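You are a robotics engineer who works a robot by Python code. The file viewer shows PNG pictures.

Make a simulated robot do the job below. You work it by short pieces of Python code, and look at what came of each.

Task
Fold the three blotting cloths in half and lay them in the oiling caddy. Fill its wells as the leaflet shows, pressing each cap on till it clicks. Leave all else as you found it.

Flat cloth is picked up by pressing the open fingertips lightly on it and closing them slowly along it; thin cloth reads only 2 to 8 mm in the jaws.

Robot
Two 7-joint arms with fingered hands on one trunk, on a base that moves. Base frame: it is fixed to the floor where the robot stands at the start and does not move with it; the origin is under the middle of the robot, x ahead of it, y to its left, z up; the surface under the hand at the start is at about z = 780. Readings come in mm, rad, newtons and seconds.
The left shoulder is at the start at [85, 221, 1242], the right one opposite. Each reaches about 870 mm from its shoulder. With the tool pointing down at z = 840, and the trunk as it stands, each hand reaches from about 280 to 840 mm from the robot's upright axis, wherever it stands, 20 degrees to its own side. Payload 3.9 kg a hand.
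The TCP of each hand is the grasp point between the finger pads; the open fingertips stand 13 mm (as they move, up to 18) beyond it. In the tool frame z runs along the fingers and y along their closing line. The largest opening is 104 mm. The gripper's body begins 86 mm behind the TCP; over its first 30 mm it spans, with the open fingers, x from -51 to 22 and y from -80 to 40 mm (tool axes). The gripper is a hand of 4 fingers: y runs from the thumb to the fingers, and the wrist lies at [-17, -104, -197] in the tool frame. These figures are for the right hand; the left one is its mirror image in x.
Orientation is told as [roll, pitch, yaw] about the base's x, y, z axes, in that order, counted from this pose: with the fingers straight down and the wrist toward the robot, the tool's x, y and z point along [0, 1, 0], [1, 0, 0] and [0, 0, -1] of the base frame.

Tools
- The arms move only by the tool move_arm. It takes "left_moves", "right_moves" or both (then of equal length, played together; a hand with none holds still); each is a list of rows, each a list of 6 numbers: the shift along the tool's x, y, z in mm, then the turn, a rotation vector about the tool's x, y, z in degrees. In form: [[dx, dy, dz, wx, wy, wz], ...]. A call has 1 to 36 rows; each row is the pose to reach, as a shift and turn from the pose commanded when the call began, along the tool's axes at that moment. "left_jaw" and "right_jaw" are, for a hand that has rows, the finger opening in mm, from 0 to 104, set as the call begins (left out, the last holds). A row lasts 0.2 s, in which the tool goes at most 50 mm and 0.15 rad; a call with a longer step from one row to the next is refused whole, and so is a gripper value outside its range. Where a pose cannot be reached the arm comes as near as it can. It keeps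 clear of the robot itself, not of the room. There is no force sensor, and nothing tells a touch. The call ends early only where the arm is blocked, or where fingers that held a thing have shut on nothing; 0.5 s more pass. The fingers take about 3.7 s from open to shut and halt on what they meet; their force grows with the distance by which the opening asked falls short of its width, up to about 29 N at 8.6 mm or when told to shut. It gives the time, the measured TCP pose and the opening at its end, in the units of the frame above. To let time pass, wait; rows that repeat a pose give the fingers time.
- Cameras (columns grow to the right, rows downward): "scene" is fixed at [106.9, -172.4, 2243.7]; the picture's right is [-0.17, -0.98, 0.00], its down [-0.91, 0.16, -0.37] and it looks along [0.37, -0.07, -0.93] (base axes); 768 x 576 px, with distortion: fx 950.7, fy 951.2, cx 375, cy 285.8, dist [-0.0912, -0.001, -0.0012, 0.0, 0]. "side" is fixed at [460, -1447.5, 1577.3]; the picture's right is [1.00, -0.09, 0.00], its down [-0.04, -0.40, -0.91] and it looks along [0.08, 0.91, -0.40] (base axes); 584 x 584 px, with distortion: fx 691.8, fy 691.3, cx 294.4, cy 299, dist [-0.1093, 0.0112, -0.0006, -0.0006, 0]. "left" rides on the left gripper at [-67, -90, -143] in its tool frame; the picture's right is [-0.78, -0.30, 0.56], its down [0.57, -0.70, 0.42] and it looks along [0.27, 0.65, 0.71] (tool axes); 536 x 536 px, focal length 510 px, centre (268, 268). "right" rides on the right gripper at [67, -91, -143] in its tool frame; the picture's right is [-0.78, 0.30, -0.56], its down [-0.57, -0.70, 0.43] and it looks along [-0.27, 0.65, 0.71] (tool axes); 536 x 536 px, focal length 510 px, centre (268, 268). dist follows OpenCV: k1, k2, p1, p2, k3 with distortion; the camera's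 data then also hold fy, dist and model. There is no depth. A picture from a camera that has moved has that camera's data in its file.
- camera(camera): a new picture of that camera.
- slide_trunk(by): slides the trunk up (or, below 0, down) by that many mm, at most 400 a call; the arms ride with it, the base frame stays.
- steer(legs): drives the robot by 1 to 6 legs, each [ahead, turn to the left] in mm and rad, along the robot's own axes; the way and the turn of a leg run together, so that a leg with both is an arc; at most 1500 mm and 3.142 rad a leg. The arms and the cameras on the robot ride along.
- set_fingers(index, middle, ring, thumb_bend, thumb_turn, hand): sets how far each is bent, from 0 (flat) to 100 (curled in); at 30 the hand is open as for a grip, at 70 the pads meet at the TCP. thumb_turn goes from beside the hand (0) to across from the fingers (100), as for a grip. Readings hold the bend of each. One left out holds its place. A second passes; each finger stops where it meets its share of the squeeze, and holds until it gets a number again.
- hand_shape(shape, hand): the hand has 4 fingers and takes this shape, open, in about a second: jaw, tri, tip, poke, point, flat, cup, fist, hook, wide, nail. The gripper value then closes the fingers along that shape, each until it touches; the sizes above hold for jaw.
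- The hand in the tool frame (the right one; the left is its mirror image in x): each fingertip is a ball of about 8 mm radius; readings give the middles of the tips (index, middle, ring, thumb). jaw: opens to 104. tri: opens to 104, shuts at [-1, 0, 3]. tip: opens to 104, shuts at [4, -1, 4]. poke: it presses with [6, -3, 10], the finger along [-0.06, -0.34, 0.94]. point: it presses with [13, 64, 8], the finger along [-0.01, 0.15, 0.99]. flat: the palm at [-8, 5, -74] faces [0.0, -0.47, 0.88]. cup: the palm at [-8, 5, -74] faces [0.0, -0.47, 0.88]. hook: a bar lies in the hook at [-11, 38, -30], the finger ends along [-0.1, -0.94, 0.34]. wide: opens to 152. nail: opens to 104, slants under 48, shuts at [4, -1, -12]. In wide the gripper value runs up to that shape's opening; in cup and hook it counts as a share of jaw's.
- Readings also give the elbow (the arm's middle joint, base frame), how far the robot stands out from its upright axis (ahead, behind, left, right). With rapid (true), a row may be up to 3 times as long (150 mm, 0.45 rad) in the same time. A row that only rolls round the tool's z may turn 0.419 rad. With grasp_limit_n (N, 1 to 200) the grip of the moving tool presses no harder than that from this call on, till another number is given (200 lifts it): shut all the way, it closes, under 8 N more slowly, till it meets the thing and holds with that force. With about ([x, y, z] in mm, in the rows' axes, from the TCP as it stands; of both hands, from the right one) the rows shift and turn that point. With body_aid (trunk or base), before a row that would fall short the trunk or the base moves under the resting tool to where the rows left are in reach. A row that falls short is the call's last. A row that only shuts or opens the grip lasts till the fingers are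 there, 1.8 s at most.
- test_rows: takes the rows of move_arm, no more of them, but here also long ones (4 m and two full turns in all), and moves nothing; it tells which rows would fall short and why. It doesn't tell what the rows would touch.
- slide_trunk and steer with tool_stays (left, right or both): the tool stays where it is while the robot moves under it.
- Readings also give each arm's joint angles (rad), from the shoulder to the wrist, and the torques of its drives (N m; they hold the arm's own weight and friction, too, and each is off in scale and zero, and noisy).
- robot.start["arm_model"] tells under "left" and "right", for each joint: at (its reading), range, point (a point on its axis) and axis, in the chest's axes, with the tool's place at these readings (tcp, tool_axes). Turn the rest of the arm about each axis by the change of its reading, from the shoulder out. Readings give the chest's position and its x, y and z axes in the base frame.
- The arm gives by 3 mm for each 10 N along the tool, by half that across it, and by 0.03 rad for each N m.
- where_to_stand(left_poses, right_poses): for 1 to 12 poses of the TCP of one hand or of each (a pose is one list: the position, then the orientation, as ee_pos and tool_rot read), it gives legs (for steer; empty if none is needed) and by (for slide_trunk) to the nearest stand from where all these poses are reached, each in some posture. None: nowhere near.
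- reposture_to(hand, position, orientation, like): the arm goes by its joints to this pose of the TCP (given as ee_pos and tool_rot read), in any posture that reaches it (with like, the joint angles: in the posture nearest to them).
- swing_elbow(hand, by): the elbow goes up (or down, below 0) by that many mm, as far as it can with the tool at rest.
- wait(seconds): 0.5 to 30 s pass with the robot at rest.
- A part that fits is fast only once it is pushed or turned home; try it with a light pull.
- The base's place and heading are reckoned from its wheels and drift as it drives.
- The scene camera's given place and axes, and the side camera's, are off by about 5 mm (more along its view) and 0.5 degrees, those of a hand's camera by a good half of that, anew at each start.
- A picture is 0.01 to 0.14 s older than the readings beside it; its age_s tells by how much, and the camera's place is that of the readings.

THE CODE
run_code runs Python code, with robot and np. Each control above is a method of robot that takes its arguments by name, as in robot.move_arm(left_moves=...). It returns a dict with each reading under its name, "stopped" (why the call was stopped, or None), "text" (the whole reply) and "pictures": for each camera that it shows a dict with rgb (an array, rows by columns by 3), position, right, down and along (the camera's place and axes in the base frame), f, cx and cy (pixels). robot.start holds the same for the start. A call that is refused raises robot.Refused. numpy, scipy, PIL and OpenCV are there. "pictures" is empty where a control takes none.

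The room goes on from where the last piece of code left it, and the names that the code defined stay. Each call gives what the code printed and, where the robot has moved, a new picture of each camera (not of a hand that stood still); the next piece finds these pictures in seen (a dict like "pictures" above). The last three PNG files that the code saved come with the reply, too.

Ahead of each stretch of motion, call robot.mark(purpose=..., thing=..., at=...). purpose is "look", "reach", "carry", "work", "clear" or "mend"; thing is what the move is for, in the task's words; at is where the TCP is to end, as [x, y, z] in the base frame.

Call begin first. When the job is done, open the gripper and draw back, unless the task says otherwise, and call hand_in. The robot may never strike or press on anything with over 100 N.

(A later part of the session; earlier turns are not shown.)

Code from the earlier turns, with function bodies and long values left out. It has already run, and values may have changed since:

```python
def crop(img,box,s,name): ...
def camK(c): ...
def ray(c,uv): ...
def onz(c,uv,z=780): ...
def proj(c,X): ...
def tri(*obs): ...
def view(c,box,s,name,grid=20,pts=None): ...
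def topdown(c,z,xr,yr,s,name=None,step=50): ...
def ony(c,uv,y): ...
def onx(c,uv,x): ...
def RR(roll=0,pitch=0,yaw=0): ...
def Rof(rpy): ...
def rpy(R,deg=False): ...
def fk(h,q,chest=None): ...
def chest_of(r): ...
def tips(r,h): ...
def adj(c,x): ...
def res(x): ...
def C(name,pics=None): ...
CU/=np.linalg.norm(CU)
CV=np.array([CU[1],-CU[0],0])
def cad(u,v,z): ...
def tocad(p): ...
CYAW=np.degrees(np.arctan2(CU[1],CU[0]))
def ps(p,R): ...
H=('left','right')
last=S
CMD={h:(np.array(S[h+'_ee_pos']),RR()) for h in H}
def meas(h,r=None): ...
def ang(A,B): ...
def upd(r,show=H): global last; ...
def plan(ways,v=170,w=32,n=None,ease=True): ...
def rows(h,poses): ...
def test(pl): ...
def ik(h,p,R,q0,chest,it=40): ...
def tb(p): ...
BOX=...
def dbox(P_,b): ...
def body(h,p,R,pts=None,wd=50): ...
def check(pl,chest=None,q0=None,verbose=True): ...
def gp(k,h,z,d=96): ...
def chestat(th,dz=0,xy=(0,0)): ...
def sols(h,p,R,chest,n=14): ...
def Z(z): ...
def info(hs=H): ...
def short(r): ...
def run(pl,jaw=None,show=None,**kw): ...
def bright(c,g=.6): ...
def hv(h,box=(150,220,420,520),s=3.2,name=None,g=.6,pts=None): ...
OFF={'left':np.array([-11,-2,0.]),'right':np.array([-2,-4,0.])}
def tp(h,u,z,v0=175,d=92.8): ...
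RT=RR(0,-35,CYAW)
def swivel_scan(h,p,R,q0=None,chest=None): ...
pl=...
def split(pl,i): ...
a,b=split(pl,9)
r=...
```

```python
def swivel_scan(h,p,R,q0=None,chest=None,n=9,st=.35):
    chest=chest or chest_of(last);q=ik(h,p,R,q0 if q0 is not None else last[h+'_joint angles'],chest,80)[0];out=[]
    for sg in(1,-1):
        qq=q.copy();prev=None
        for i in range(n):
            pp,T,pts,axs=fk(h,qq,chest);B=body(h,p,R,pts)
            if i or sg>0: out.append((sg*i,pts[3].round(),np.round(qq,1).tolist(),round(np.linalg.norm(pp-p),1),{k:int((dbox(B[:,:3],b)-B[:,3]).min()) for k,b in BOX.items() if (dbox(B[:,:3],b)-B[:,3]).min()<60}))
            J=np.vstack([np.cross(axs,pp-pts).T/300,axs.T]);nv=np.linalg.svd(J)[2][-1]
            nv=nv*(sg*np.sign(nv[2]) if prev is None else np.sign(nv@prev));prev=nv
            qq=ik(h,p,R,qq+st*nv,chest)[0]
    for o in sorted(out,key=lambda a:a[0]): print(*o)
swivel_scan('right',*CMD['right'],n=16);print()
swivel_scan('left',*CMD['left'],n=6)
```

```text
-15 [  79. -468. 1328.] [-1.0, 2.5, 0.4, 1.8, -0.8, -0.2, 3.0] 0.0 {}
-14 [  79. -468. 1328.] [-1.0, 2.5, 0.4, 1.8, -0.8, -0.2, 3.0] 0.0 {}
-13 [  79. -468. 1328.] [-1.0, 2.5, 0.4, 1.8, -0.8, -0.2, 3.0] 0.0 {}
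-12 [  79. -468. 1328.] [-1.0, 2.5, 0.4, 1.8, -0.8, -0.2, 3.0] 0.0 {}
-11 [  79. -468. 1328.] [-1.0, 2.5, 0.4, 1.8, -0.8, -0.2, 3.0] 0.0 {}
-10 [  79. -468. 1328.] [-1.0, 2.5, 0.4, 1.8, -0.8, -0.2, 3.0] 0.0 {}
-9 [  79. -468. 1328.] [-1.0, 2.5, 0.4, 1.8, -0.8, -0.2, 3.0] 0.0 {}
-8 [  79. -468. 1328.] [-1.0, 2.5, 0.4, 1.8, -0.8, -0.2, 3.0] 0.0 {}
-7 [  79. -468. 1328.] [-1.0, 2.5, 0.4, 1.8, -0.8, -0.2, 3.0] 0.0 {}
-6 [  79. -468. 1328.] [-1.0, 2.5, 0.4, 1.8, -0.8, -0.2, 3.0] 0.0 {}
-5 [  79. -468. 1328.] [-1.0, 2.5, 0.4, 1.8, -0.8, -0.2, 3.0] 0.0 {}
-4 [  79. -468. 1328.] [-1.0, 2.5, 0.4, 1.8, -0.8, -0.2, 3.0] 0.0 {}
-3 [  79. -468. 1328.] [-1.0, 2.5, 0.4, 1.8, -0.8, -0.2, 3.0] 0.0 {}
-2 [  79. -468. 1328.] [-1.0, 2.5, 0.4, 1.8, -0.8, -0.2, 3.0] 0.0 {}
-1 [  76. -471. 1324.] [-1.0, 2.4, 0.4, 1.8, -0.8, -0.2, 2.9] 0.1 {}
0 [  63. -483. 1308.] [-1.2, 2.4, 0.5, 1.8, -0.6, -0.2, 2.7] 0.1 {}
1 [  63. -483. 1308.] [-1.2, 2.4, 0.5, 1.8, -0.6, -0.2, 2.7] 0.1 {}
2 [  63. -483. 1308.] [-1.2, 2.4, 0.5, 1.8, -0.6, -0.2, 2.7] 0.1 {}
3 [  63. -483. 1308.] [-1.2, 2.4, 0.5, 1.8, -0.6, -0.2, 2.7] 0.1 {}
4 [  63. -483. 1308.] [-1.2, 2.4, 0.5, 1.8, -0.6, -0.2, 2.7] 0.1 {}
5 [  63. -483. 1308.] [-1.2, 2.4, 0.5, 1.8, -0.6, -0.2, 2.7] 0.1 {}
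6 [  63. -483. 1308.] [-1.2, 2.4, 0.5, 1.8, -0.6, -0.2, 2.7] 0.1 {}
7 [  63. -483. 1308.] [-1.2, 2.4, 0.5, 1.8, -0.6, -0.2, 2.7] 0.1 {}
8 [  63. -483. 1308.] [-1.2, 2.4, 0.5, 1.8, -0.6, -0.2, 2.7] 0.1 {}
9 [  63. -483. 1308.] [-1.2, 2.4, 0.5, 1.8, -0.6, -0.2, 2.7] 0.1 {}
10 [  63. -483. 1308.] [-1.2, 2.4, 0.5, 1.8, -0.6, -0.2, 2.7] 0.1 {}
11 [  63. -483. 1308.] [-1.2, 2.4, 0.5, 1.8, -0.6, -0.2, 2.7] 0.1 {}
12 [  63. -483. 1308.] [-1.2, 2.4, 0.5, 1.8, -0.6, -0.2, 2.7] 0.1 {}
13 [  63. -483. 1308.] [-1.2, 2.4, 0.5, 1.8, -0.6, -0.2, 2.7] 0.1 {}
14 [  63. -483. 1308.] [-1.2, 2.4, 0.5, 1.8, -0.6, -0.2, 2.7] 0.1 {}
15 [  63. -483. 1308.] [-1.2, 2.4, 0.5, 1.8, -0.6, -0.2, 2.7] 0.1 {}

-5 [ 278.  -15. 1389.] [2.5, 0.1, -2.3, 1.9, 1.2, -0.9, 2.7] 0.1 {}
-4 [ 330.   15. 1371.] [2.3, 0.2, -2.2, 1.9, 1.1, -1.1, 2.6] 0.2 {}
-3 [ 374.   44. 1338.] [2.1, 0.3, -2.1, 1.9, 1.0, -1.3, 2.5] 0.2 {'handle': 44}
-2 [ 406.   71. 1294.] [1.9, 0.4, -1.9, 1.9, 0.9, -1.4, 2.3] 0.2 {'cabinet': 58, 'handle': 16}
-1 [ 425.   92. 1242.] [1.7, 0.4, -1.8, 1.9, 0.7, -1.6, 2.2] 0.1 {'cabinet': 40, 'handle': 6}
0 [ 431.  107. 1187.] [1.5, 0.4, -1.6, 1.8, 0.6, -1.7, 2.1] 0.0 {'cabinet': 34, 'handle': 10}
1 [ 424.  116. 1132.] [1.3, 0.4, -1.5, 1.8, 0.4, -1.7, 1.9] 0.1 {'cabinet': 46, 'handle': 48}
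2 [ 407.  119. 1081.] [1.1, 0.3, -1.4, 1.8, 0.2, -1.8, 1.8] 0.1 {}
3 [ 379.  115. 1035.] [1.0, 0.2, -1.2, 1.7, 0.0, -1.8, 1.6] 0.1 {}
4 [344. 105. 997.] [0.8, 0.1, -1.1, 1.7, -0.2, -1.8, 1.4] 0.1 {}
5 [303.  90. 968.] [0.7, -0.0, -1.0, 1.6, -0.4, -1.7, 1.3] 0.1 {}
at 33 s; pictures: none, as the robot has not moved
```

```python
r=upd(robot.swing_elbow(hand='left',by=-150));print(r['left_joint angles'])
for pit in(-35,-25):
    RT=RR(0,pit,CYAW)
    pl=plan({'left':[(tp('left',165,945),RT),(tp('left',200,905),RT),(tp('left',118,808),RT)],'right':[(tp('right',165,927),RT),(tp('right',200,890),RT),(tp('right',138,808),RT)]},v=130)
    check(pl);test(pl)
```

```text
t=36.3 left [ 499.8 -255.   956.3] [  0.3 -18.5  -5.5] w 0.3 err [-0.2 -0.6 -1.7] 0.37 elb [384.1, 115.0, 1041.1]
t=36.3 right [ 491.2 -441.5  937.3] [  0.  -18.4  -5.6] w 3.1 err [-0.4 -0.4 -2.7] 0.44 elb [64.0, -481.9, 1307.0]
[1.002, 0.243, -1.239, 1.737, 0.044, -1.803, 1.606]
left N 15 ikerr 0.2 q [0.86, 0.32, -1.49, 1.32, -0.36, -1.38, 1.94] elb [ 366.6  154.4 1006.1] {'table': (46, 14)}
right N 15 ikerr 311.2 q [-1.15, 2.57, 0.5, 1.54, -0.64, -0.89, 3.0] elb [ 112.8 -459.1 1313.6] {'table': (46, 14)}
arm-arm (11, 8)
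test 15 right hand would fall short: row 3, 4, 5, 6, 7, 8, 9, 10, 11, 12, 13, 14, 15 (row 3: joint 1, 2 at its end (1 is at the shoulder); short by 14.0 mm and 0.017 rad; another posture of the arm reaches the last pose; with body_aid the robot looks for a place from which the rows are in reach)
left fingertips at the last pose, as now bent (base frame): [[607.0, -221.0, 811.0], [603.0, -201.0, 804.0], [600.0, -182.0, 806.0], [594.0, -213.0, 804.0]]
right fingertips at the last pose, as now bent (base frame): [[620.0, -394.0, 808.0], [616.0, -412.0, 808.0], [607.0, -431.0, 807.0], [606.0, -399.0, 806.0]]
left N 15 ikerr 0.2 q [0.85, 0.34, -1.39, 1.38, -0.2, -1.35, 1.8] elb [ 368.9  158.6 1008.1] {'table': (60, 14)}
right N 15 ikerr 293.7 q [-1.15, 2.57, 0.56, 1.48, -0.64, -0.61, 3.0] elb [ 113.8 -458.1 1314.5] {'table': (60, 14)}
arm-arm (11, 8)
test 15 right hand would fall short: row 3, 4, 5, 6, 7, 8, 9, 10, 11, 12, 13, 14, 15 (row 3: joint 1, 2 at its end (1 is at the shoulder); short by 13.0 mm and 0.0 rad; another posture of the arm reaches the last pose; with body_aid the robot looks for a place from which the rows are in reach)
left fingertips at the last pose, as now bent (base frame): [[608.0, -221.0, 809.0], [602.0, -201.0, 803.0], [600.0, -182.0, 806.0], [594.0, -213.0, 805.0]]
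right fingertips at the last pose, as now bent (base frame): [[620.0, -394.0, 805.0], [616.0, -412.0, 806.0], [607.0, -431.0, 807.0], [606.0, -399.0, 806.0]]
at 36 s; pictures: scene, side
```

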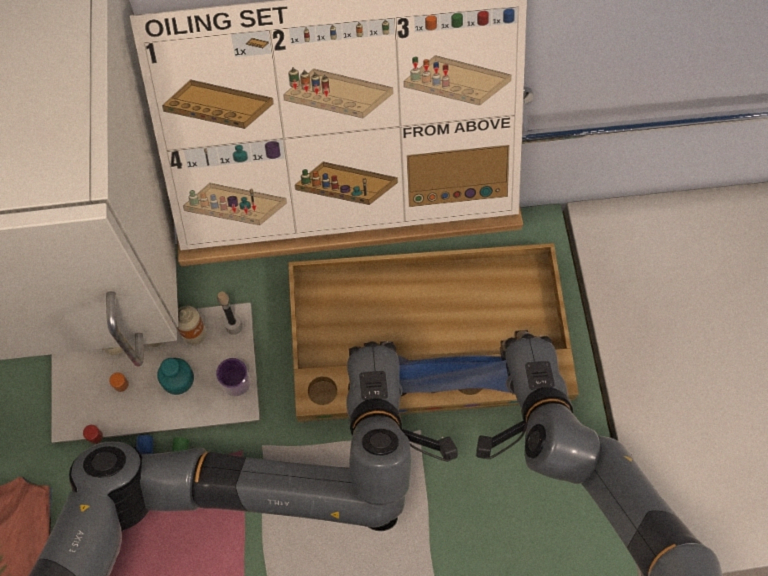

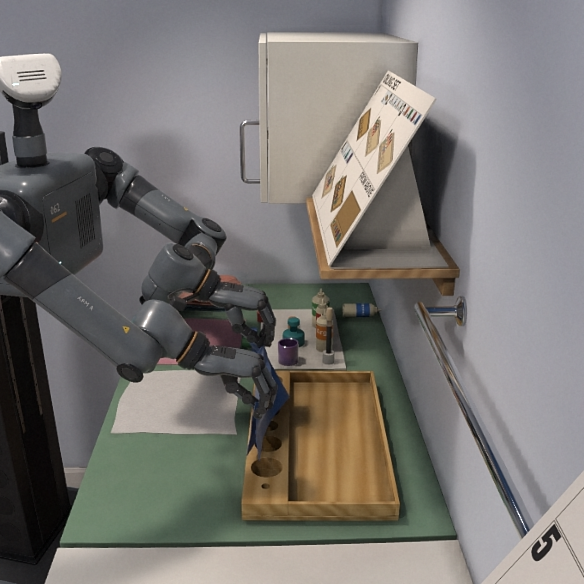

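```python
for back,pit in[(60,-18.6),(100,-18.6),(130,-18.6),(60,-30),(90,-30)]:
    Rb=RR(0,pit,CYAW)
    pl=plan({h:[(CMD[h][0]-CU*back,Rb)] for h in H},v=100)
    print('---',back,pit);q=check(pl)
    swivel_scan('right',*pl['right'][-1],q0=q['right'],n=8,st=.5)
```

```text
--- 60 -18.6
left N 6 ikerr 0.1 q [0.96, 0.2, -1.29, 1.85, -0.01, -1.95, 1.65] elb [ 372.3  107.9 1027.7] {}
right N 6 ikerr 0.1 q [-1.1, 2.12, 0.49, 2.04, -0.42, -0.3, 2.31] elb [  -5.4 -499.7 1292.7] {}
arm-arm (12, 0)
-7 [  41. -467. 1348.] [-0.7, 2.4, 0.1, 2.0, -0.8, -0.3, 3.0] 0.0 {}
-6 [  41. -467. 1348.] [-0.7, 2.4, 0.1, 2.0, -0.8, -0.3, 3.0] 0.0 {}
-5 [  41. -467. 1348.] [-0.7, 2.4, 0.1, 2.0, -0.8, -0.3, 3.0] 0.0 {}
-4 [  41. -467. 1348.] [-0.7, 2.4, 0.1, 2.0, -0.8, -0.3, 3.0] 0.0 {}
-3 [  41. -467. 1348.] [-0.7, 2.4, 0.1, 2.0, -0.8, -0.3, 3.0] 0.0 {}
-2 [  35. -472. 1342.] [-0.7, 2.4, 0.1, 2.0, -0.8, -0.3, 2.9] 0.0 {}
-1 [  11. -490. 1314.] [-0.9, 2.2, 0.3, 2.0, -0.6, -0.3, 2.6] 0.0 {}
0 [  -5. -500. 1293.] [-1.1, 2.1, 0.5, 2.0, -0.4, -0.3, 2.3] 0.1 {}
1 [  -8. -501. 1289.] [-1.2, 2.1, 0.5, 2.0, -0.4, -0.3, 2.3] 0.1 {}
2 [  -8. -501. 1289.] [-1.2, 2.1, 0.5, 2.0, -0.4, -0.3, 2.3] 0.1 {}
3 [  -8. -501. 1289.] [-1.2, 2.1, 0.5, 2.0, -0.4, -0.3, 2.3] 0.1 {}
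4 [  -8. -501. 1289.] [-1.2, 2.1, 0.5, 2.0, -0.4, -0.3, 2.3] 0.1 {}
5 [  -8. -501. 1289.] [-1.2, 2.1, 0.5, 2.0, -0.4, -0.3, 2.3] 0.1 {}
6 [  -8. -501. 1289.] [-1.2, 2.1, 0.5, 2.0, -0.4, -0.3, 2.3] 0.1 {}
7 [  -8. -501. 1289.] [-1.2, 2.1, 0.5, 2.0, -0.4, -0.3, 2.3] 0.1 {}
--- 100 -18.6
left N 8 ikerr 0.2 q [0.77, 0.07, -1.26, 1.86, -0.25, -2.01, 1.5] elb [325.   96.9 981.7] {}
right N 8 ikerr 0.2 q [-1.07, 1.92, 0.44, 2.18, -0.31, -0.32, 2.03] elb [ -58.6 -503.  1271.3] {}
arm-arm (12, 0)
-7 [ -98. -405.  973.] [-0.3, 0.7, 0.0, 2.4, 0.5, -1.0, 0.3] 0.2 {}
-6 [-117. -460. 1046.] [-0.3, 1.1, -0.0, 2.4, 0.5, -0.8, 0.6] 0.2 {}
-5 [-114. -493. 1121.] [-0.4, 1.3, -0.1, 2.4, 0.4, -0.6, 0.9] 0.0 {}
-4 [ -99. -506. 1184.] [-0.4, 1.6, -0.1, 2.3, 0.2, -0.5, 1.2] 0.0 {}
-3 [ -80. -508. 1232.] [-0.5, 1.8, -0.1, 2.3, -0.0, -0.4, 1.6] 0.0 {}
-2 [ -66. -506. 1259.] [-0.6, 1.9, -0.0, 2.2, -0.2, -0.3, 1.9] 0.1 {}
-1 [ -61. -505. 1267.] [-0.7, 1.9, 0.1, 2.2, -0.3, -0.3, 2.0] 0.2 {}
0 [ -59. -503. 1271.] [-1.1, 1.9, 0.4, 2.2, -0.3, -0.3, 2.0] 0.2 {}
1 [ -59. -503. 1272.] [-1.1, 1.9, 0.5, 2.2, -0.3, -0.3, 2.0] 0.0 {}
2 [ -59. -503. 1272.] [-1.1, 1.9, 0.5, 2.2, -0.3, -0.3, 2.0] 0.1 {}
3 [ -59. -503. 1272.] [-1.1, 1.9, 0.5, 2.2, -0.3, -0.3, 2.0] 0.1 {}
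4 [ -59. -503. 1272.] [-1.1, 1.9, 0.5, 2.2, -0.3, -0.3, 2.0] 0.1 {}
5 [ -59. -503. 1272.] [-1.1, 1.9, 0.5, 2.2, -0.3, -0.3, 2.0] 0.1 {}
6 [ -59. -503. 1272.] [-1.1, 1.9, 0.5, 2.2, -0.3, -0.3, 2.0] 0.1 {}
7 [ -59. -503. 1272.] [-1.1, 1.9, 0.5, 2.2, -0.3, -0.3, 2.0] 0.1 {}
--- 130 -18.6
left N 9 ikerr 0.2 q [0.6, -0.05, -1.24, 1.85, -0.48, -2.01, 1.37] elb [275.5  88.6 950.8] {}
right N 9 ikerr 0.2 q [-1.1, 1.76, 0.44, 2.29, -0.21, -0.34, 1.79] elb [-101.6 -497.5 1250.4] {}
arm-arm (12, 0)
-7 [ -20. -243.  896.] [-0.2, 0.0, 0.2, 2.5, 0.4, -1.4, -0.3] 0.0 {}
-6 [ -83. -317.  920.] [-0.3, 0.4, 0.1, 2.5, 0.5, -1.2, -0.0] 0.3 {}
-5 [-128. -388.  975.] [-0.4, 0.7, 0.1, 2.5, 0.6, -1.0, 0.2] 0.0 {}
-4 [-148. -443. 1048.] [-0.5, 1.0, 0.1, 2.5, 0.5, -0.8, 0.5] 0.0 {}
-3 [-146. -477. 1121.] [-0.6, 1.3, 0.1, 2.4, 0.4, -0.6, 0.8] 0.0 {}
-2 [-132. -493. 1181.] [-0.7, 1.5, 0.1, 2.4, 0.2, -0.5, 1.2] 0.0 {}
-1 [-116. -497. 1223.] [-0.9, 1.7, 0.2, 2.3, -0.0, -0.4, 1.5] 0.0 {}
0 [-102. -498. 1250.] [-1.1, 1.8, 0.4, 2.3, -0.2, -0.3, 1.8] 0.1 {}
1 [-100. -497. 1254.] [-1.1, 1.8, 0.5, 2.3, -0.2, -0.3, 1.8] 0.0 {}
2 [-100. -497. 1254.] [-1.1, 1.8, 0.5, 2.3, -0.2, -0.3, 1.8] 0.0 {}
3 [-100. -497. 1254.] [-1.1, 1.8, 0.5, 2.3, -0.2, -0.3, 1.8] 0.0 {}
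4 [-100. -497. 1254.] [-1.1, 1.8, 0.5, 2.3, -0.2, -0.3, 1.8] 0.0 {}
5 [-100. -497. 1254.] [-1.1, 1.8, 0.5, 2.3, -0.2, -0.3, 1.8] 0.0 {}
6 [-100. -497. 1254.] [-1.1, 1.8, 0.5, 2.3, -0.2, -0.3, 1.8] 0.0 {}
7 [-100. -497. 1254.] [-1.1, 1.8, 0.5, 2.3, -0.2, -0.3, 1.8] 0.0 {}
--- 60 -30
left N 6 ikerr 0.1 q [0.98, 0.2, -1.42, 1.83, -0.18, -1.95, 1.72] elb [ 373.6  107.7 1029.5] {}
right N 6 ikerr 0.2 q [-1.15, 2.14, 0.46, 2.0, -0.91, -0.49, 2.77] elb [  -2.2 -500.4 1289.9] {}
arm-arm (12, 0)
-7 [  39. -478. 1331.] [-0.9, 2.3, 0.1, 2.0, -0.9, -0.6, 3.0] 0.0 {}
-6 [  39. -478. 1331.] [-0.9, 2.3, 0.1, 2.0, -0.9, -0.6, 3.0] 0.0 {}
-5 [  39. -478. 1331.] [-0.9, 2.3, 0.1, 2.0, -0.9, -0.6, 3.0] 0.0 {}
-4 [  39. -478. 1331.] [-0.9, 2.3, 0.1, 2.0, -0.9, -0.6, 3.0] 0.0 {}
-3 [  39. -478. 1331.] [-0.9, 2.3, 0.1, 2.0, -0.9, -0.6, 3.0] 0.0 {}
-2 [  39. -478. 1331.] [-0.9, 2.3, 0.1, 2.0, -0.9, -0.6, 3.0] 0.0 {}
-1 [  24. -487. 1318.] [-0.9, 2.3, 0.2, 2.0, -0.9, -0.6, 2.9] 0.0 {}
0 [  -2. -500. 1290.] [-1.2, 2.1, 0.5, 2.0, -0.9, -0.5, 2.8] 0.0 {}
1 [  -2. -500. 1290.] [-1.2, 2.1, 0.5, 2.0, -0.9, -0.5, 2.8] 0.2 {}
2 [  -2. -500. 1290.] [-1.2, 2.1, 0.5, 2.0, -0.9, -0.5, 2.8] 0.2 {}
3 [  -2. -500. 1290.] [-1.2, 2.1, 0.5, 2.0, -0.9, -0.5, 2.8] 0.2 {}
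4 [  -2. -500. 1290.] [-1.2, 2.1, 0.5, 2.0, -0.9, -0.5, 2.8] 0.2 {}
5 [  -2. -500. 1290.] [-1.2, 2.1, 0.5, 2.0, -0.9, -0.5, 2.8] 0.2 {}
6 [  -2. -500. 1290.] [-1.2, 2.1, 0.5, 2.0, -0.9, -0.5, 2.8] 0.2 {}
7 [  -2. -500. 1290.] [-1.2, 2.1, 0.5, 2.0, -0.9, -0.5, 2.8] 0.2 {}
--- 90 -30
left N 7 ikerr 0.1 q [0.9, 0.14, -1.42, 1.84, -0.29, -2.01, 1.66] elb [ 353.3  102.  1007. ] {}
right N 7 ikerr 0.2 q [-1.15, 1.99, 0.45, 2.08, -0.94, -0.46, 2.67] elb [ -42.1 -503.4 1276.8] {}
arm-arm (12, 0)
-7 [  20. -477. 1338.] [-0.7, 2.3, -0.1, 2.1, -1.0, -0.6, 3.0] 0.0 {}
-6 [  20. -477. 1338.] [-0.7, 2.3, -0.1, 2.1, -1.0, -0.6, 3.0] 0.0 {}
-5 [  20. -477. 1338.] [-0.7, 2.3, -0.1, 2.1, -1.0, -0.6, 3.0] 0.0 {}
-4 [  20. -477. 1338.] [-0.7, 2.3, -0.1, 2.1, -1.0, -0.6, 3.0] 0.0 {}
-3 [  20. -477. 1339.] [-0.7, 2.3, -0.1, 2.1, -1.0, -0.6, 3.0] 0.0 {}
-2 [  -1. -488. 1321.] [-0.7, 2.2, -0.0, 2.1, -1.0, -0.6, 2.9] 0.0 {}
-1 [ -29. -500. 1292.] [-0.8, 2.1, 0.1, 2.1, -1.0, -0.5, 2.8] 0.0 {}
0 [ -42. -503. 1277.] [-1.2, 2.0, 0.5, 2.1, -0.9, -0.5, 2.7] 0.2 {}
1 [ -42. -503. 1277.] [-1.2, 2.0, 0.5, 2.1, -0.9, -0.5, 2.7] 0.0 {}
2 [ -42. -503. 1277.] [-1.2, 2.0, 0.5, 2.1, -0.9, -0.5, 2.7] 0.0 {}
3 [ -42. -503. 1277.] [-1.2, 2.0, 0.5, 2.1, -0.9, -0.5, 2.7] 0.0 {}
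4 [ -42. -503. 1277.] [-1.2, 2.0, 0.5, 2.1, -0.9, -0.5, 2.7] 0.0 {}
5 [ -42. -503. 1277.] [-1.2, 2.0, 0.5, 2.1, -0.9, -0.5, 2.7] 0.0 {}
6 [ -42. -503. 1277.] [-1.2, 2.0, 0.5, 2.1, -0.9, -0.5, 2.7] 0.0 {}
7 [ -42. -503. 1277.] [-1.2, 2.0, 0.5, 2.1, -0.9, -0.5, 2.7] 0.0 {}
at 36 s; pictures: none, as the robot has not moved
```

```python
Rb=RR(0,-14,CYAW)
plb=plan({h:[(CMD[h][0]-CU*120+CV*25-Z(12),Rb)] for h in H},v=120)
q=check(plb);test(plb)
swivel_scan('right',*plb['right'][-1],q0=q['right'],n=8,st=.5)
save=dict(CMD)
for h in H: CMD[h]=plb[h][-1]
RT=RR(0,-35,CYAW)
pl=plan({'left':[(tp('left',20,958,220),RR(0,-22,CYAW)),(tp('left',165,945),RT),(tp('left',200,905),RT),(tp('left',118,808),RT)],'right':[(tp('right',20,940,220),RR(0,-22,CYAW)),(tp('right',165,927),RT),(tp('right',200,890),RT),(tp('right',138,808),RT)]},v=130)
for qr in([-0.3,0.7,0,2.4,.5,-1,.3],[-.3,1.1,0,2.4,.5,-.8,.6]):
    check(pl,q0={'left':q['left'],'right':qr})
CMD.update(save)
```

```text
left N 8 ikerr 0.2 q [0.74, -0.05, -1.24, 1.77, -0.24, -2.01, 1.49] elb [302.4  73.1 975.3] {}
right N 8 ikerr 0.2 q [-1.01, 1.82, 0.38, 2.22, 0.05, -0.29, 1.6] elb [ -84.1 -501.4 1256.7] {}
arm-arm (12, 0)
test 8 every row is in reach
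left fingertips at the last pose, as now bent (base frame): [[390.0, -278.0, 945.0], [383.0, -258.0, 940.0], [382.0, -239.0, 944.0], [375.0, -270.0, 943.0]]
right fingertips at the last pose, as now bent (base frame): [[382.0, -448.0, 923.0], [378.0, -467.0, 925.0], [369.0, -485.0, 926.0], [368.0, -454.0, 926.0]]
-7 [   9. -260.  896.] [-0.0, 0.0, 0.3, 2.4, 0.4, -1.5, -0.3] 0.0 {}
-6 [ -56. -331.  918.] [-0.2, 0.4, 0.2, 2.4, 0.6, -1.3, -0.1] 0.3 {}
-5 [-104. -400.  971.] [-0.3, 0.7, 0.1, 2.4, 0.7, -1.1, 0.2] 0.2 {}
-4 [-128. -454. 1047.] [-0.4, 1.0, 0.1, 2.4, 0.7, -0.9, 0.4] 0.0 {}
-3 [-128. -488. 1127.] [-0.5, 1.3, 0.1, 2.4, 0.6, -0.6, 0.7] 0.0 {}
-2 [-113. -501. 1192.] [-0.6, 1.6, 0.1, 2.3, 0.4, -0.5, 1.0] 0.0 {}
-1 [ -96. -503. 1234.] [-0.8, 1.7, 0.2, 2.3, 0.2, -0.4, 1.4] 0.0 {}
0 [ -84. -501. 1257.] [-1.0, 1.8, 0.4, 2.2, 0.1, -0.3, 1.6] 0.0 {}
1 [ -80. -501. 1263.] [-1.2, 1.8, 0.5, 2.2, -0.0, -0.3, 1.7] 0.0 {}
2 [ -81. -501. 1263.] [-1.1, 1.8, 0.5, 2.2, -0.0, -0.3, 1.7] 0.1 {}
3 [ -81. -501. 1263.] [-1.1, 1.8, 0.5, 2.2, -0.0, -0.3, 1.7] 0.1 {}
4 [ -81. -501. 1263.] [-1.1, 1.8, 0.5, 2.2, -0.0, -0.3, 1.7] 0.1 {}
5 [ -81. -501. 1263.] [-1.1, 1.8, 0.5, 2.2, -0.0, -0.3, 1.7] 0.1 {}
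6 [ -81. -501. 1263.] [-1.1, 1.8, 0.5, 2.2, -0.0, -0.3, 1.7] 0.1 {}
7 [ -81. -501. 1263.] [-1.1, 1.8, 0.5, 2.2, -0.0, -0.3, 1.7] 0.1 {}
left N 20 ikerr 0.2 q [0.77, 0.29, -1.39, 1.3, -0.46, -1.35, 1.87] elb [350.7 156.6 988.3] {'table': (46, 19)}
right N 20 ikerr 0.2 q [0.21, 0.31, -0.29, 1.46, 0.04, -0.33, 0.33] elb [  67.6 -332.7  919.1] {'table': (46, 19)}
arm-arm (11, 13)
left N 20 ikerr 0.2 q [0.77, 0.29, -1.39, 1.3, -0.46, -1.35, 1.87] elb [350.7 156.6 988.3] {'table': (46, 19)}
right N 20 ikerr 0.2 q [0.23, 0.41, -0.4, 1.43, -0.13, -0.28, 0.63] elb [  65.  -358.4  929.3] {'table': (46, 19)}
arm-arm (11, 13)
at 36 s; pictures: scene, side
```

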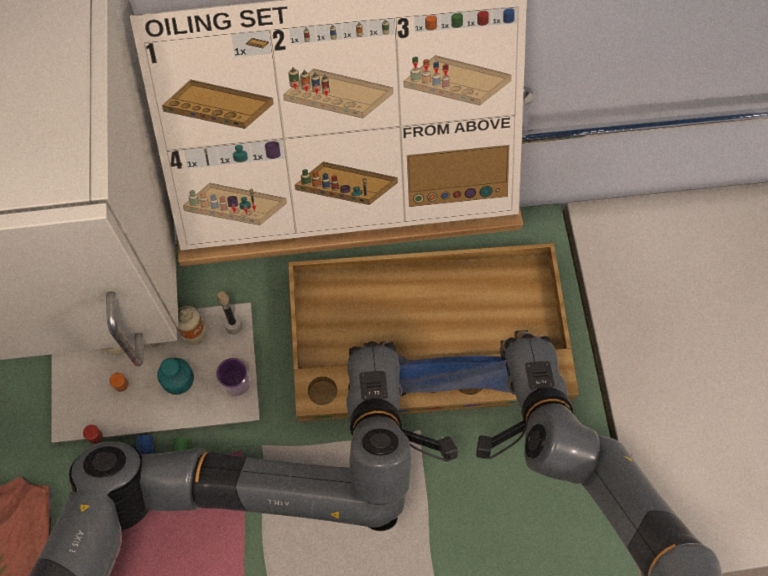

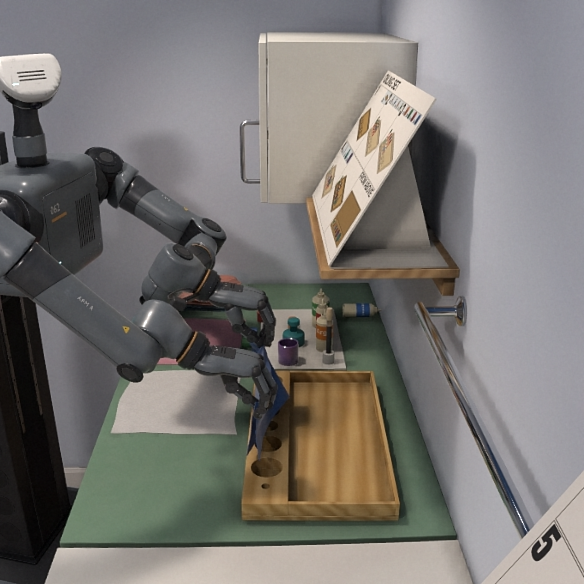

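```python
robot.mark(purpose='mend',thing='blue blotting cloth (free the right shoulder from its joint limit)',at=[float(a) for a in plb['right'][-1][0]])
r=run(plb);print(r['left_joint angles'],r['right_joint angles'])
r=upd(robot.swing_elbow(hand='right',by=-260));print(r['left_joint angles'],r['right_joint angles'])
```

```text
t=38.7 left [ 378.3 -268.9  944.7] [  0.2 -13.8  -5.4] w 0.3 err [ 0.1 -0.9 -1.3] 0.25 elb [306.0, 72.9, 979.0]
t=38.7 right [ 370.  -455.1  925.1] [  0.1 -13.9  -5.5] w 2.8 err [ 0.2 -0.3 -2.9] 0.21 elb [-45.0, -493.1, 1309.1]
[0.756, -0.038, -1.244, 1.768, -0.218, -2.011, 1.508] [-0.182, 2.075, -0.501, 2.152, -0.627, -0.194, 2.459]
t=41.9 left [ 378.1 -268.9  944.7] [  0.2 -13.9  -5.5] w 0.3 err [-0.1 -0.9 -1.3] 0.21 elb [306.9, 73.0, 977.8]
t=41.9 right [ 369.2 -455.3  925.3] [  0.2 -13.8  -5.5] w 2.8 err [-0.6 -0.5 -2.7] 0.27 elb [-72.0, -499.9, 1273.0]
[0.759, -0.038, -1.243, 1.77, -0.216, -2.014, 1.508] [1.459, 2.0, -2.182, 2.271, -0.223, -0.253, 1.808]
at 42 s; pictures: scene, right, left, side
```

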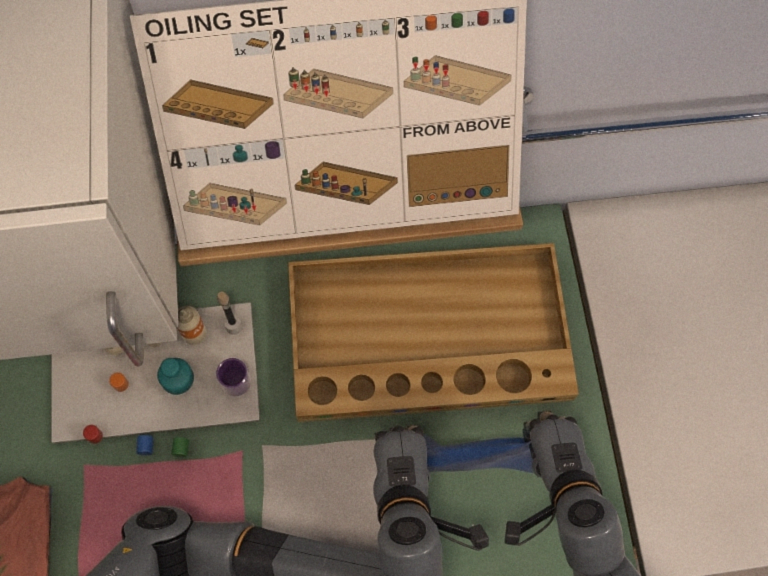

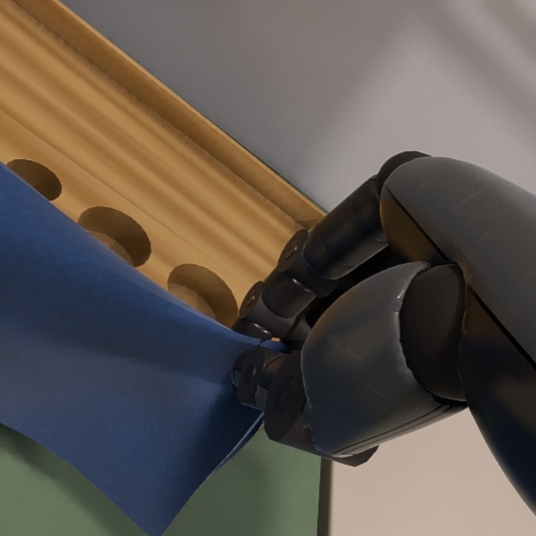

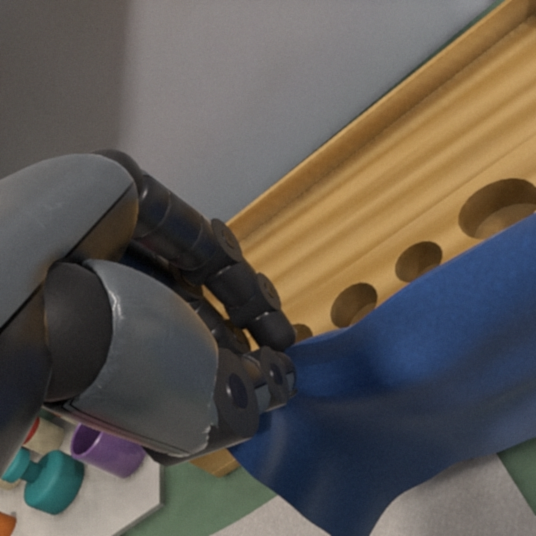

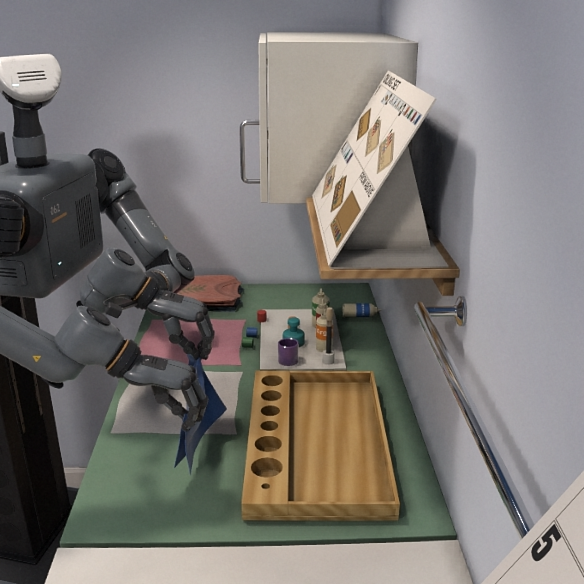

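```python
print([l for l in r['text'].split('\n')][-4:])
swivel_scan('right',*CMD['right'],n=9,st=.5)
RT=RR(0,-35,CYAW)
pl=plan({'left':[(tp('left',20,958,220),RR(0,-22,CYAW)),(tp('left',165,945),RT),(tp('left',200,905),RT),(tp('left',118,808),RT)],'right':[(tp('right',20,940,220),RR(0,-22,CYAW)),(tp('right',165,927),RT),(tp('right',200,890),RT),(tp('right',138,808),RT)]},v=130)
check(pl);test(pl)
```

```text
['robot x, y, heading: [-1.2, 0.1, -0.295]', 'stands out: [530.0, 240.0, 290.0, 570.0]', 'chest position: [0.0, -0.3, 1184.7]', 'chest axes: [[0.9571, -0.2898, -0.0002], [0.2898, 0.9571, 0.0002], [0.0001, -0.0003, 1.0]]']
-8 [ -79. -499. 1264.] [1.8, 2.0, -2.6, 2.3, -0.1, -0.3, 1.7] 0.1 {}
-7 [ -79. -499. 1264.] [1.8, 2.0, -2.6, 2.3, -0.1, -0.3, 1.7] 0.1 {}
-6 [ -79. -499. 1264.] [1.8, 2.0, -2.6, 2.3, -0.1, -0.3, 1.7] 0.1 {}
-5 [ -79. -499. 1264.] [1.8, 2.0, -2.6, 2.3, -0.1, -0.3, 1.7] 0.1 {}
-4 [ -79. -499. 1264.] [1.8, 2.0, -2.6, 2.3, -0.1, -0.3, 1.7] 0.1 {}
-3 [ -79. -499. 1264.] [1.8, 2.0, -2.6, 2.3, -0.1, -0.3, 1.7] 0.1 {}
-2 [ -79. -499. 1264.] [1.8, 2.0, -2.6, 2.3, -0.1, -0.3, 1.7] 0.1 {}
-1 [ -78. -499. 1266.] [1.8, 2.0, -2.5, 2.3, -0.1, -0.3, 1.7] 0.1 {}
0 [ -73. -499. 1273.] [1.5, 2.0, -2.2, 2.3, -0.2, -0.3, 1.8] 0.1 {}
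1 [ -70. -499. 1279.] [1.1, 2.0, -1.8, 2.3, -0.2, -0.2, 1.9] 0.0 {}
2 [ -66. -499. 1283.] [0.8, 2.0, -1.5, 2.3, -0.3, -0.2, 2.0] 0.0 {}
3 [ -62. -498. 1289.] [0.4, 2.0, -1.1, 2.2, -0.3, -0.2, 2.1] 0.0 {}
4 [ -56. -496. 1297.] [0.1, 2.0, -0.8, 2.2, -0.4, -0.2, 2.2] 0.1 {}
5 [ -46. -492. 1309.] [-0.1, 2.1, -0.6, 2.2, -0.6, -0.2, 2.5] 0.0 {}
6 [ -31. -485. 1326.] [-0.3, 2.2, -0.4, 2.1, -0.9, -0.2, 2.8] 0.1 {}
7 [ -18. -478. 1339.] [-0.4, 2.2, -0.3, 2.1, -1.0, -0.2, 3.0] 0.0 {}
8 [ -19. -478. 1339.] [-0.4, 2.2, -0.3, 2.1, -1.0, -0.2, 3.0] 0.1 {}
left N 20 ikerr 0.2 q [0.79, 0.3, -1.41, 1.31, -0.44, -1.36, 1.88] elb [354.1 156.6 990.9] {'table': (46, 19)}
right N 20 ikerr 0.2 q [1.02, 1.02, -1.74, 1.33, -0.91, -0.55, 2.65] elb [ 153.3 -484.1 1121.7] {'table': (46, 19)}
arm-arm (11, 13)
test 20 every row is in reach
left fingertips at the last pose, as now bent (base frame): [[607.0, -221.0, 811.0], [603.0, -201.0, 804.0], [601.0, -182.0, 806.0], [594.0, -213.0, 804.0]]
right fingertips at the last pose, as now bent (base frame): [[620.0, -394.0, 808.0], [615.0, -413.0, 808.0], [607.0, -431.0, 807.0], [606.0, -400.0, 806.0]]
at 42 s; pictures: scene, side
```

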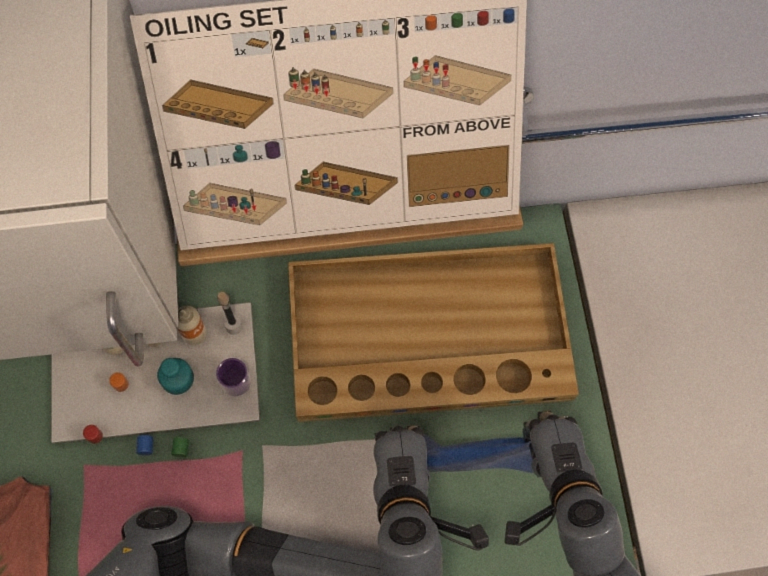

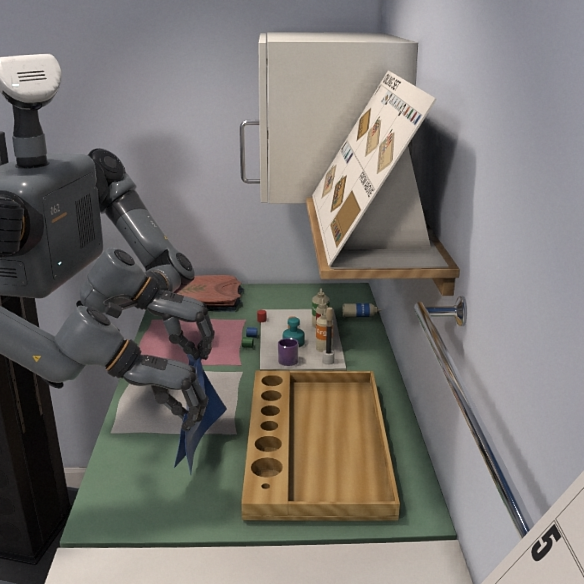

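```python
robot.mark(purpose='carry',thing='blue blotting cloth, into the oiling caddy',at=[float(a) for a in tp('right',135,806)])
pl=plan({'left':[(tp('left',20,956,220),RR(0,-22,CYAW)),(tp('left',170,940),RT)],'right':[(tp('right',20,938,220),RR(0,-22,CYAW)),(tp('right',170,922),RT)]},v=130)
a,b=split(pl,7)
r=run(a);print(r['left_joint angles'],r['right_joint angles'])
if r['left_elbow'][2]<1110:
    r=run(b);print(r['left_joint angles'],r['right_joint angles']);info()
```

```text
t=44.3 left [ 524.8 -241.7  954.5] [  0.1 -24.8  -5.4] w 0.3 err [-1.  -0.9 -0.9] 0.21 elb [355.0, 127.0, 999.9]
t=44.3 right [ 516.5 -428.6  935.3] [  0.  -24.4  -5.2] w 2.5 err [-1.  -1.  -2.1] 0.26 elb [56.9, -519.9, 1247.0]
[0.826, 0.208, -1.143, 1.696, -0.25, -1.71, 1.459] [1.379, 1.543, -1.96, 1.939, -0.403, -0.401, 2.203]
t=46.3 left [ 647.8 -216.9  938.4] [  0.1 -35.2  -5.4] w 0.3 err [-0.5 -0.9 -1.6] 0.26 elb [377.0, 155.1, 1018.1]
t=46.3 right [ 639.1 -403.6  919. ] [ -0.2 -34.8  -5.3] w 2.5 err [-0.9 -0.8 -3. ] 0.29 elb [151.1, -496.1, 1183.0]
[0.871, 0.337, -1.143, 1.456, -0.34, -1.374, 1.566] [1.227, 1.147, -1.756, 1.506, -0.586, -0.468, 2.395]
left [[-8.3, 11.9, 3.1], [11.1, 3.0, 4.8], [30.5, 1.6, 0.7], [-1.9, -2.1, 0.4]] [68.0, 71.0, 71.0, 71.0, 100.0] tq [16.01, -0.97, 6.92, 5.44, -1.32, -0.05, 0.09]
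right [[7.7, 11.5, 4.9], [-10.7, 9.7, 3.1], [-30.1, 3.1, 0.2], [1.6, -1.1, -0.6]] [67.0, 69.0, 71.0, 71.0, 100.0] tq [23.96, 6.61, 9.55, -1.5, 0.23, -0.62, 0.15]
at 47 s; pictures: scene, right, left, side
```

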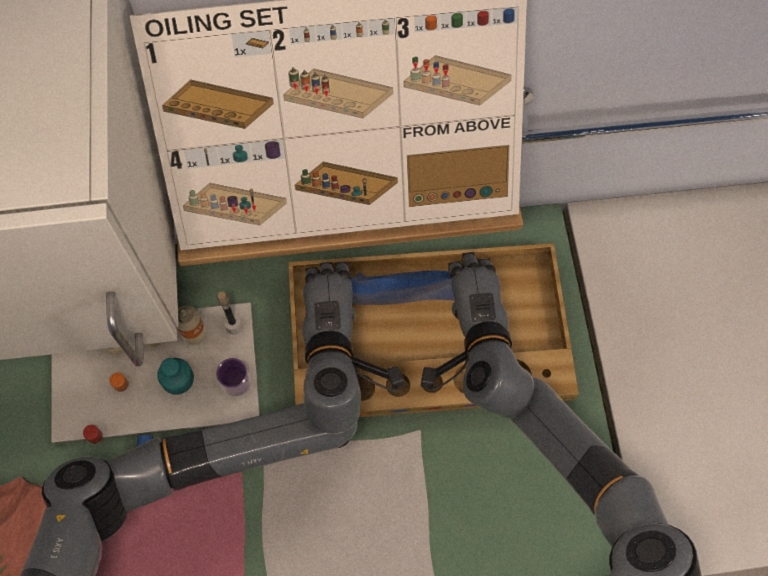

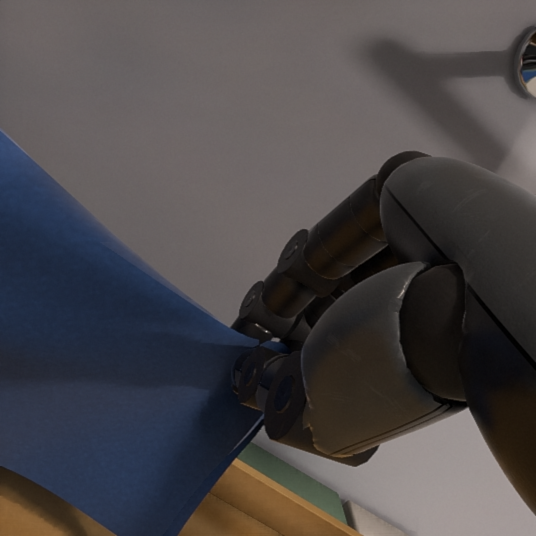

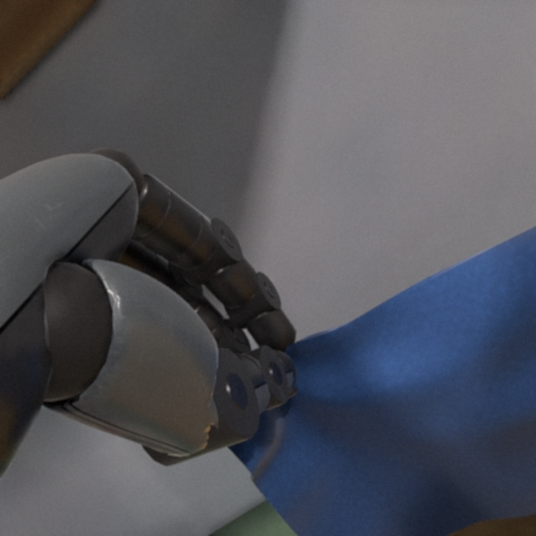

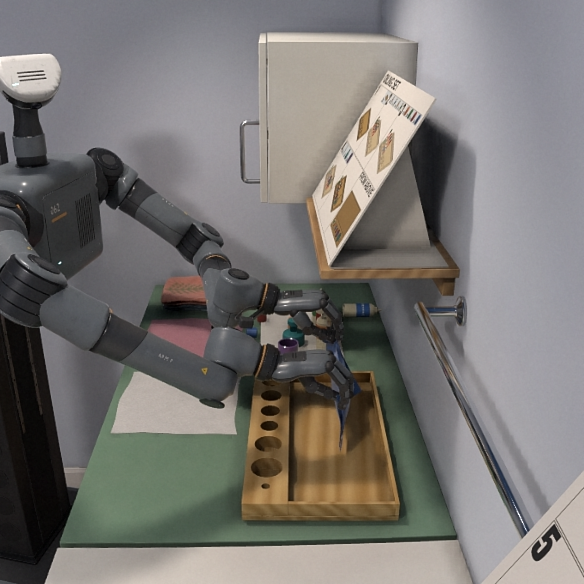

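```python
view(bright(seen['side']),(280,280,410,480),6,'a.png',10,np.vstack([proj(C('side'),tips(last,h)) for h in H]+[proj(C('side'),[cad(u,v,z) for u in(170,200,230) for v,z in[(297,820),(52,820)]])]))
view(bright(seen['scene']),(290,230,520,340),5,'b.png',10,np.vstack([proj(C('scene'),tips(last,h)) for h in H]))
for v in(285,297): print(tocad(ony(C('side'),(340,451),cad(180,v,0)[1])))
print(tocad(ony(C('side'),(361,392),cad(200,55,0)[1])))
```

```text
[171.5 285.8 809.6]
[170.5 297.9 818.5]
[230.1  52.2 793.6]
at 47 s; pictures: a.png, b.png
```

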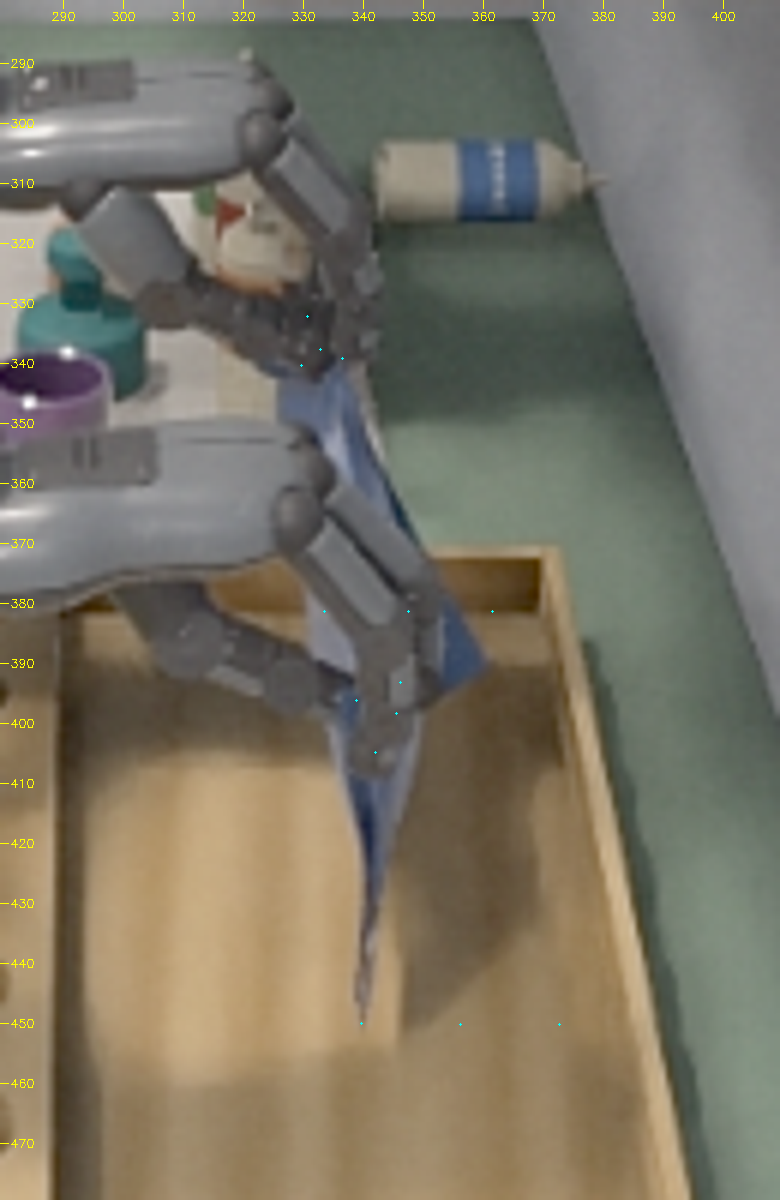

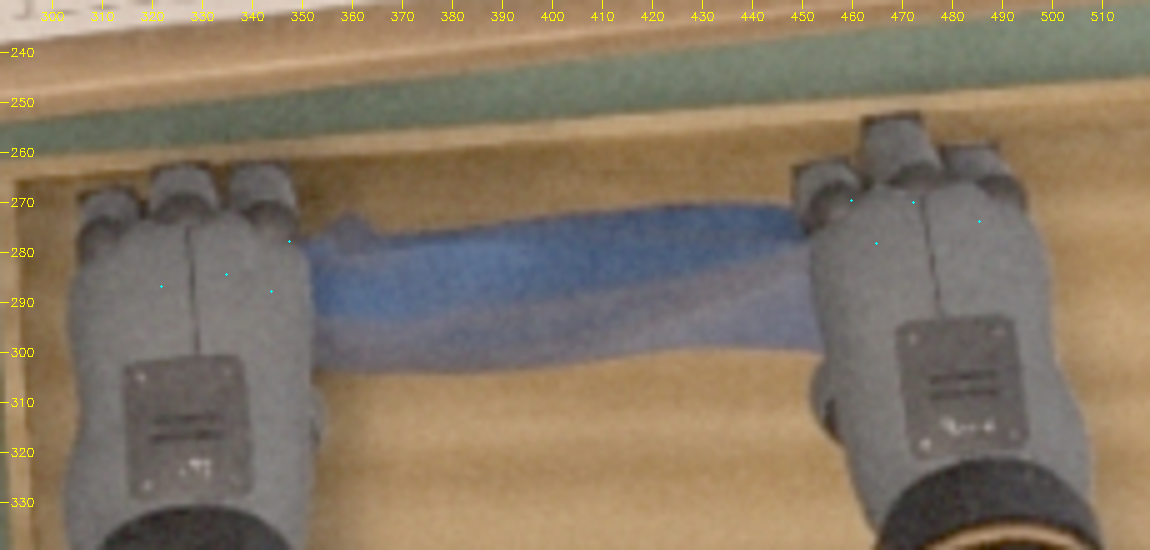

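```python
print(tocad(tri((C('side'),(361,391)),(C('scene'),(360,273)))[0]))
def RC(p): return RR(0,-p,CYAW)
way={'left':[(tp('left',218,932),RC(35)),(tp('left',226,912),RC(35)),(tp('left',200,884),RC(32)),(tp('left',160,848),RC(25)),(tp('left',132,820),RC(19)),(tp('left',114,806),RC(16))],
     'right':[(tp('right',218,920),RC(35)),(tp('right',226,902),RC(35)),(tp('right',202,877),RC(32)),(tp('right',166,846),RC(25)),(tp('right',140,822),RC(19)),(tp('right',124,811),RC(16))]}
pl=plan(way,v=65);check(pl);test(pl)
r=run(pl);info()
```

```text
[222.8 115.5 834.6]
left N 20 ikerr 0.3 q [0.73, 0.27, -1.16, 1.38, -0.16, -1.33, 1.55] elb [344.5 153.3 982.3] {'table': (69, 19)}
right N 20 ikerr 0.2 q [1.32, 1.05, -2.03, 1.47, -0.28, -0.35, 2.28] elb [ 178.  -480.7 1184.4] {}
arm-arm (10, 4)
test 20 every row is in reach
left fingertips at the last pose, as now bent (base frame): [[604.0, -220.0, 805.0], [598.0, -201.0, 801.0], [596.0, -181.0, 804.0], [590.0, -213.0, 804.0]]
right fingertips at the last pose, as now bent (base frame): [[606.0, -393.0, 807.0], [602.0, -411.0, 808.0], [594.0, -430.0, 809.0], [592.0, -398.0, 809.0]]
t=51.9 left [ 592.6 -211.6  807. ] [  0.1 -16.4  -5.5] w 0.3 err [ 0.1 -0.8  1. ] 0.42 elb [345.1, 152.8, 980.9]
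t=51.9 right [ 594.5 -399.2  812.6] [  0.1 -16.3  -5.6] w 1.9 err [ 0.3 -0.7  1.6] 0.41 elb [177.1, -481.2, 1183.1]
left [[-8.3, 11.9, 3.1], [11.5, 2.0, 5.5], [30.5, 1.6, 0.7], [-1.9, -2.1, 0.4]] [68.0, 71.0, 71.0, 71.0, 100.0] tq [12.38, -2.53, 4.23, 5.06, -0.55, -0.11, -0.14]
right [[7.7, 11.5, 4.9], [-11.1, 9.9, 4.0], [-30.1, 3.1, 0.2], [0.7, -0.2, -1.0]] [66.0, 69.0, 71.0, 71.0, 100.0] tq [18.86, 4.54, 4.39, -0.9, 0.25, 0.16, 0.0]
at 52 s; pictures: scene, right, left, side
```

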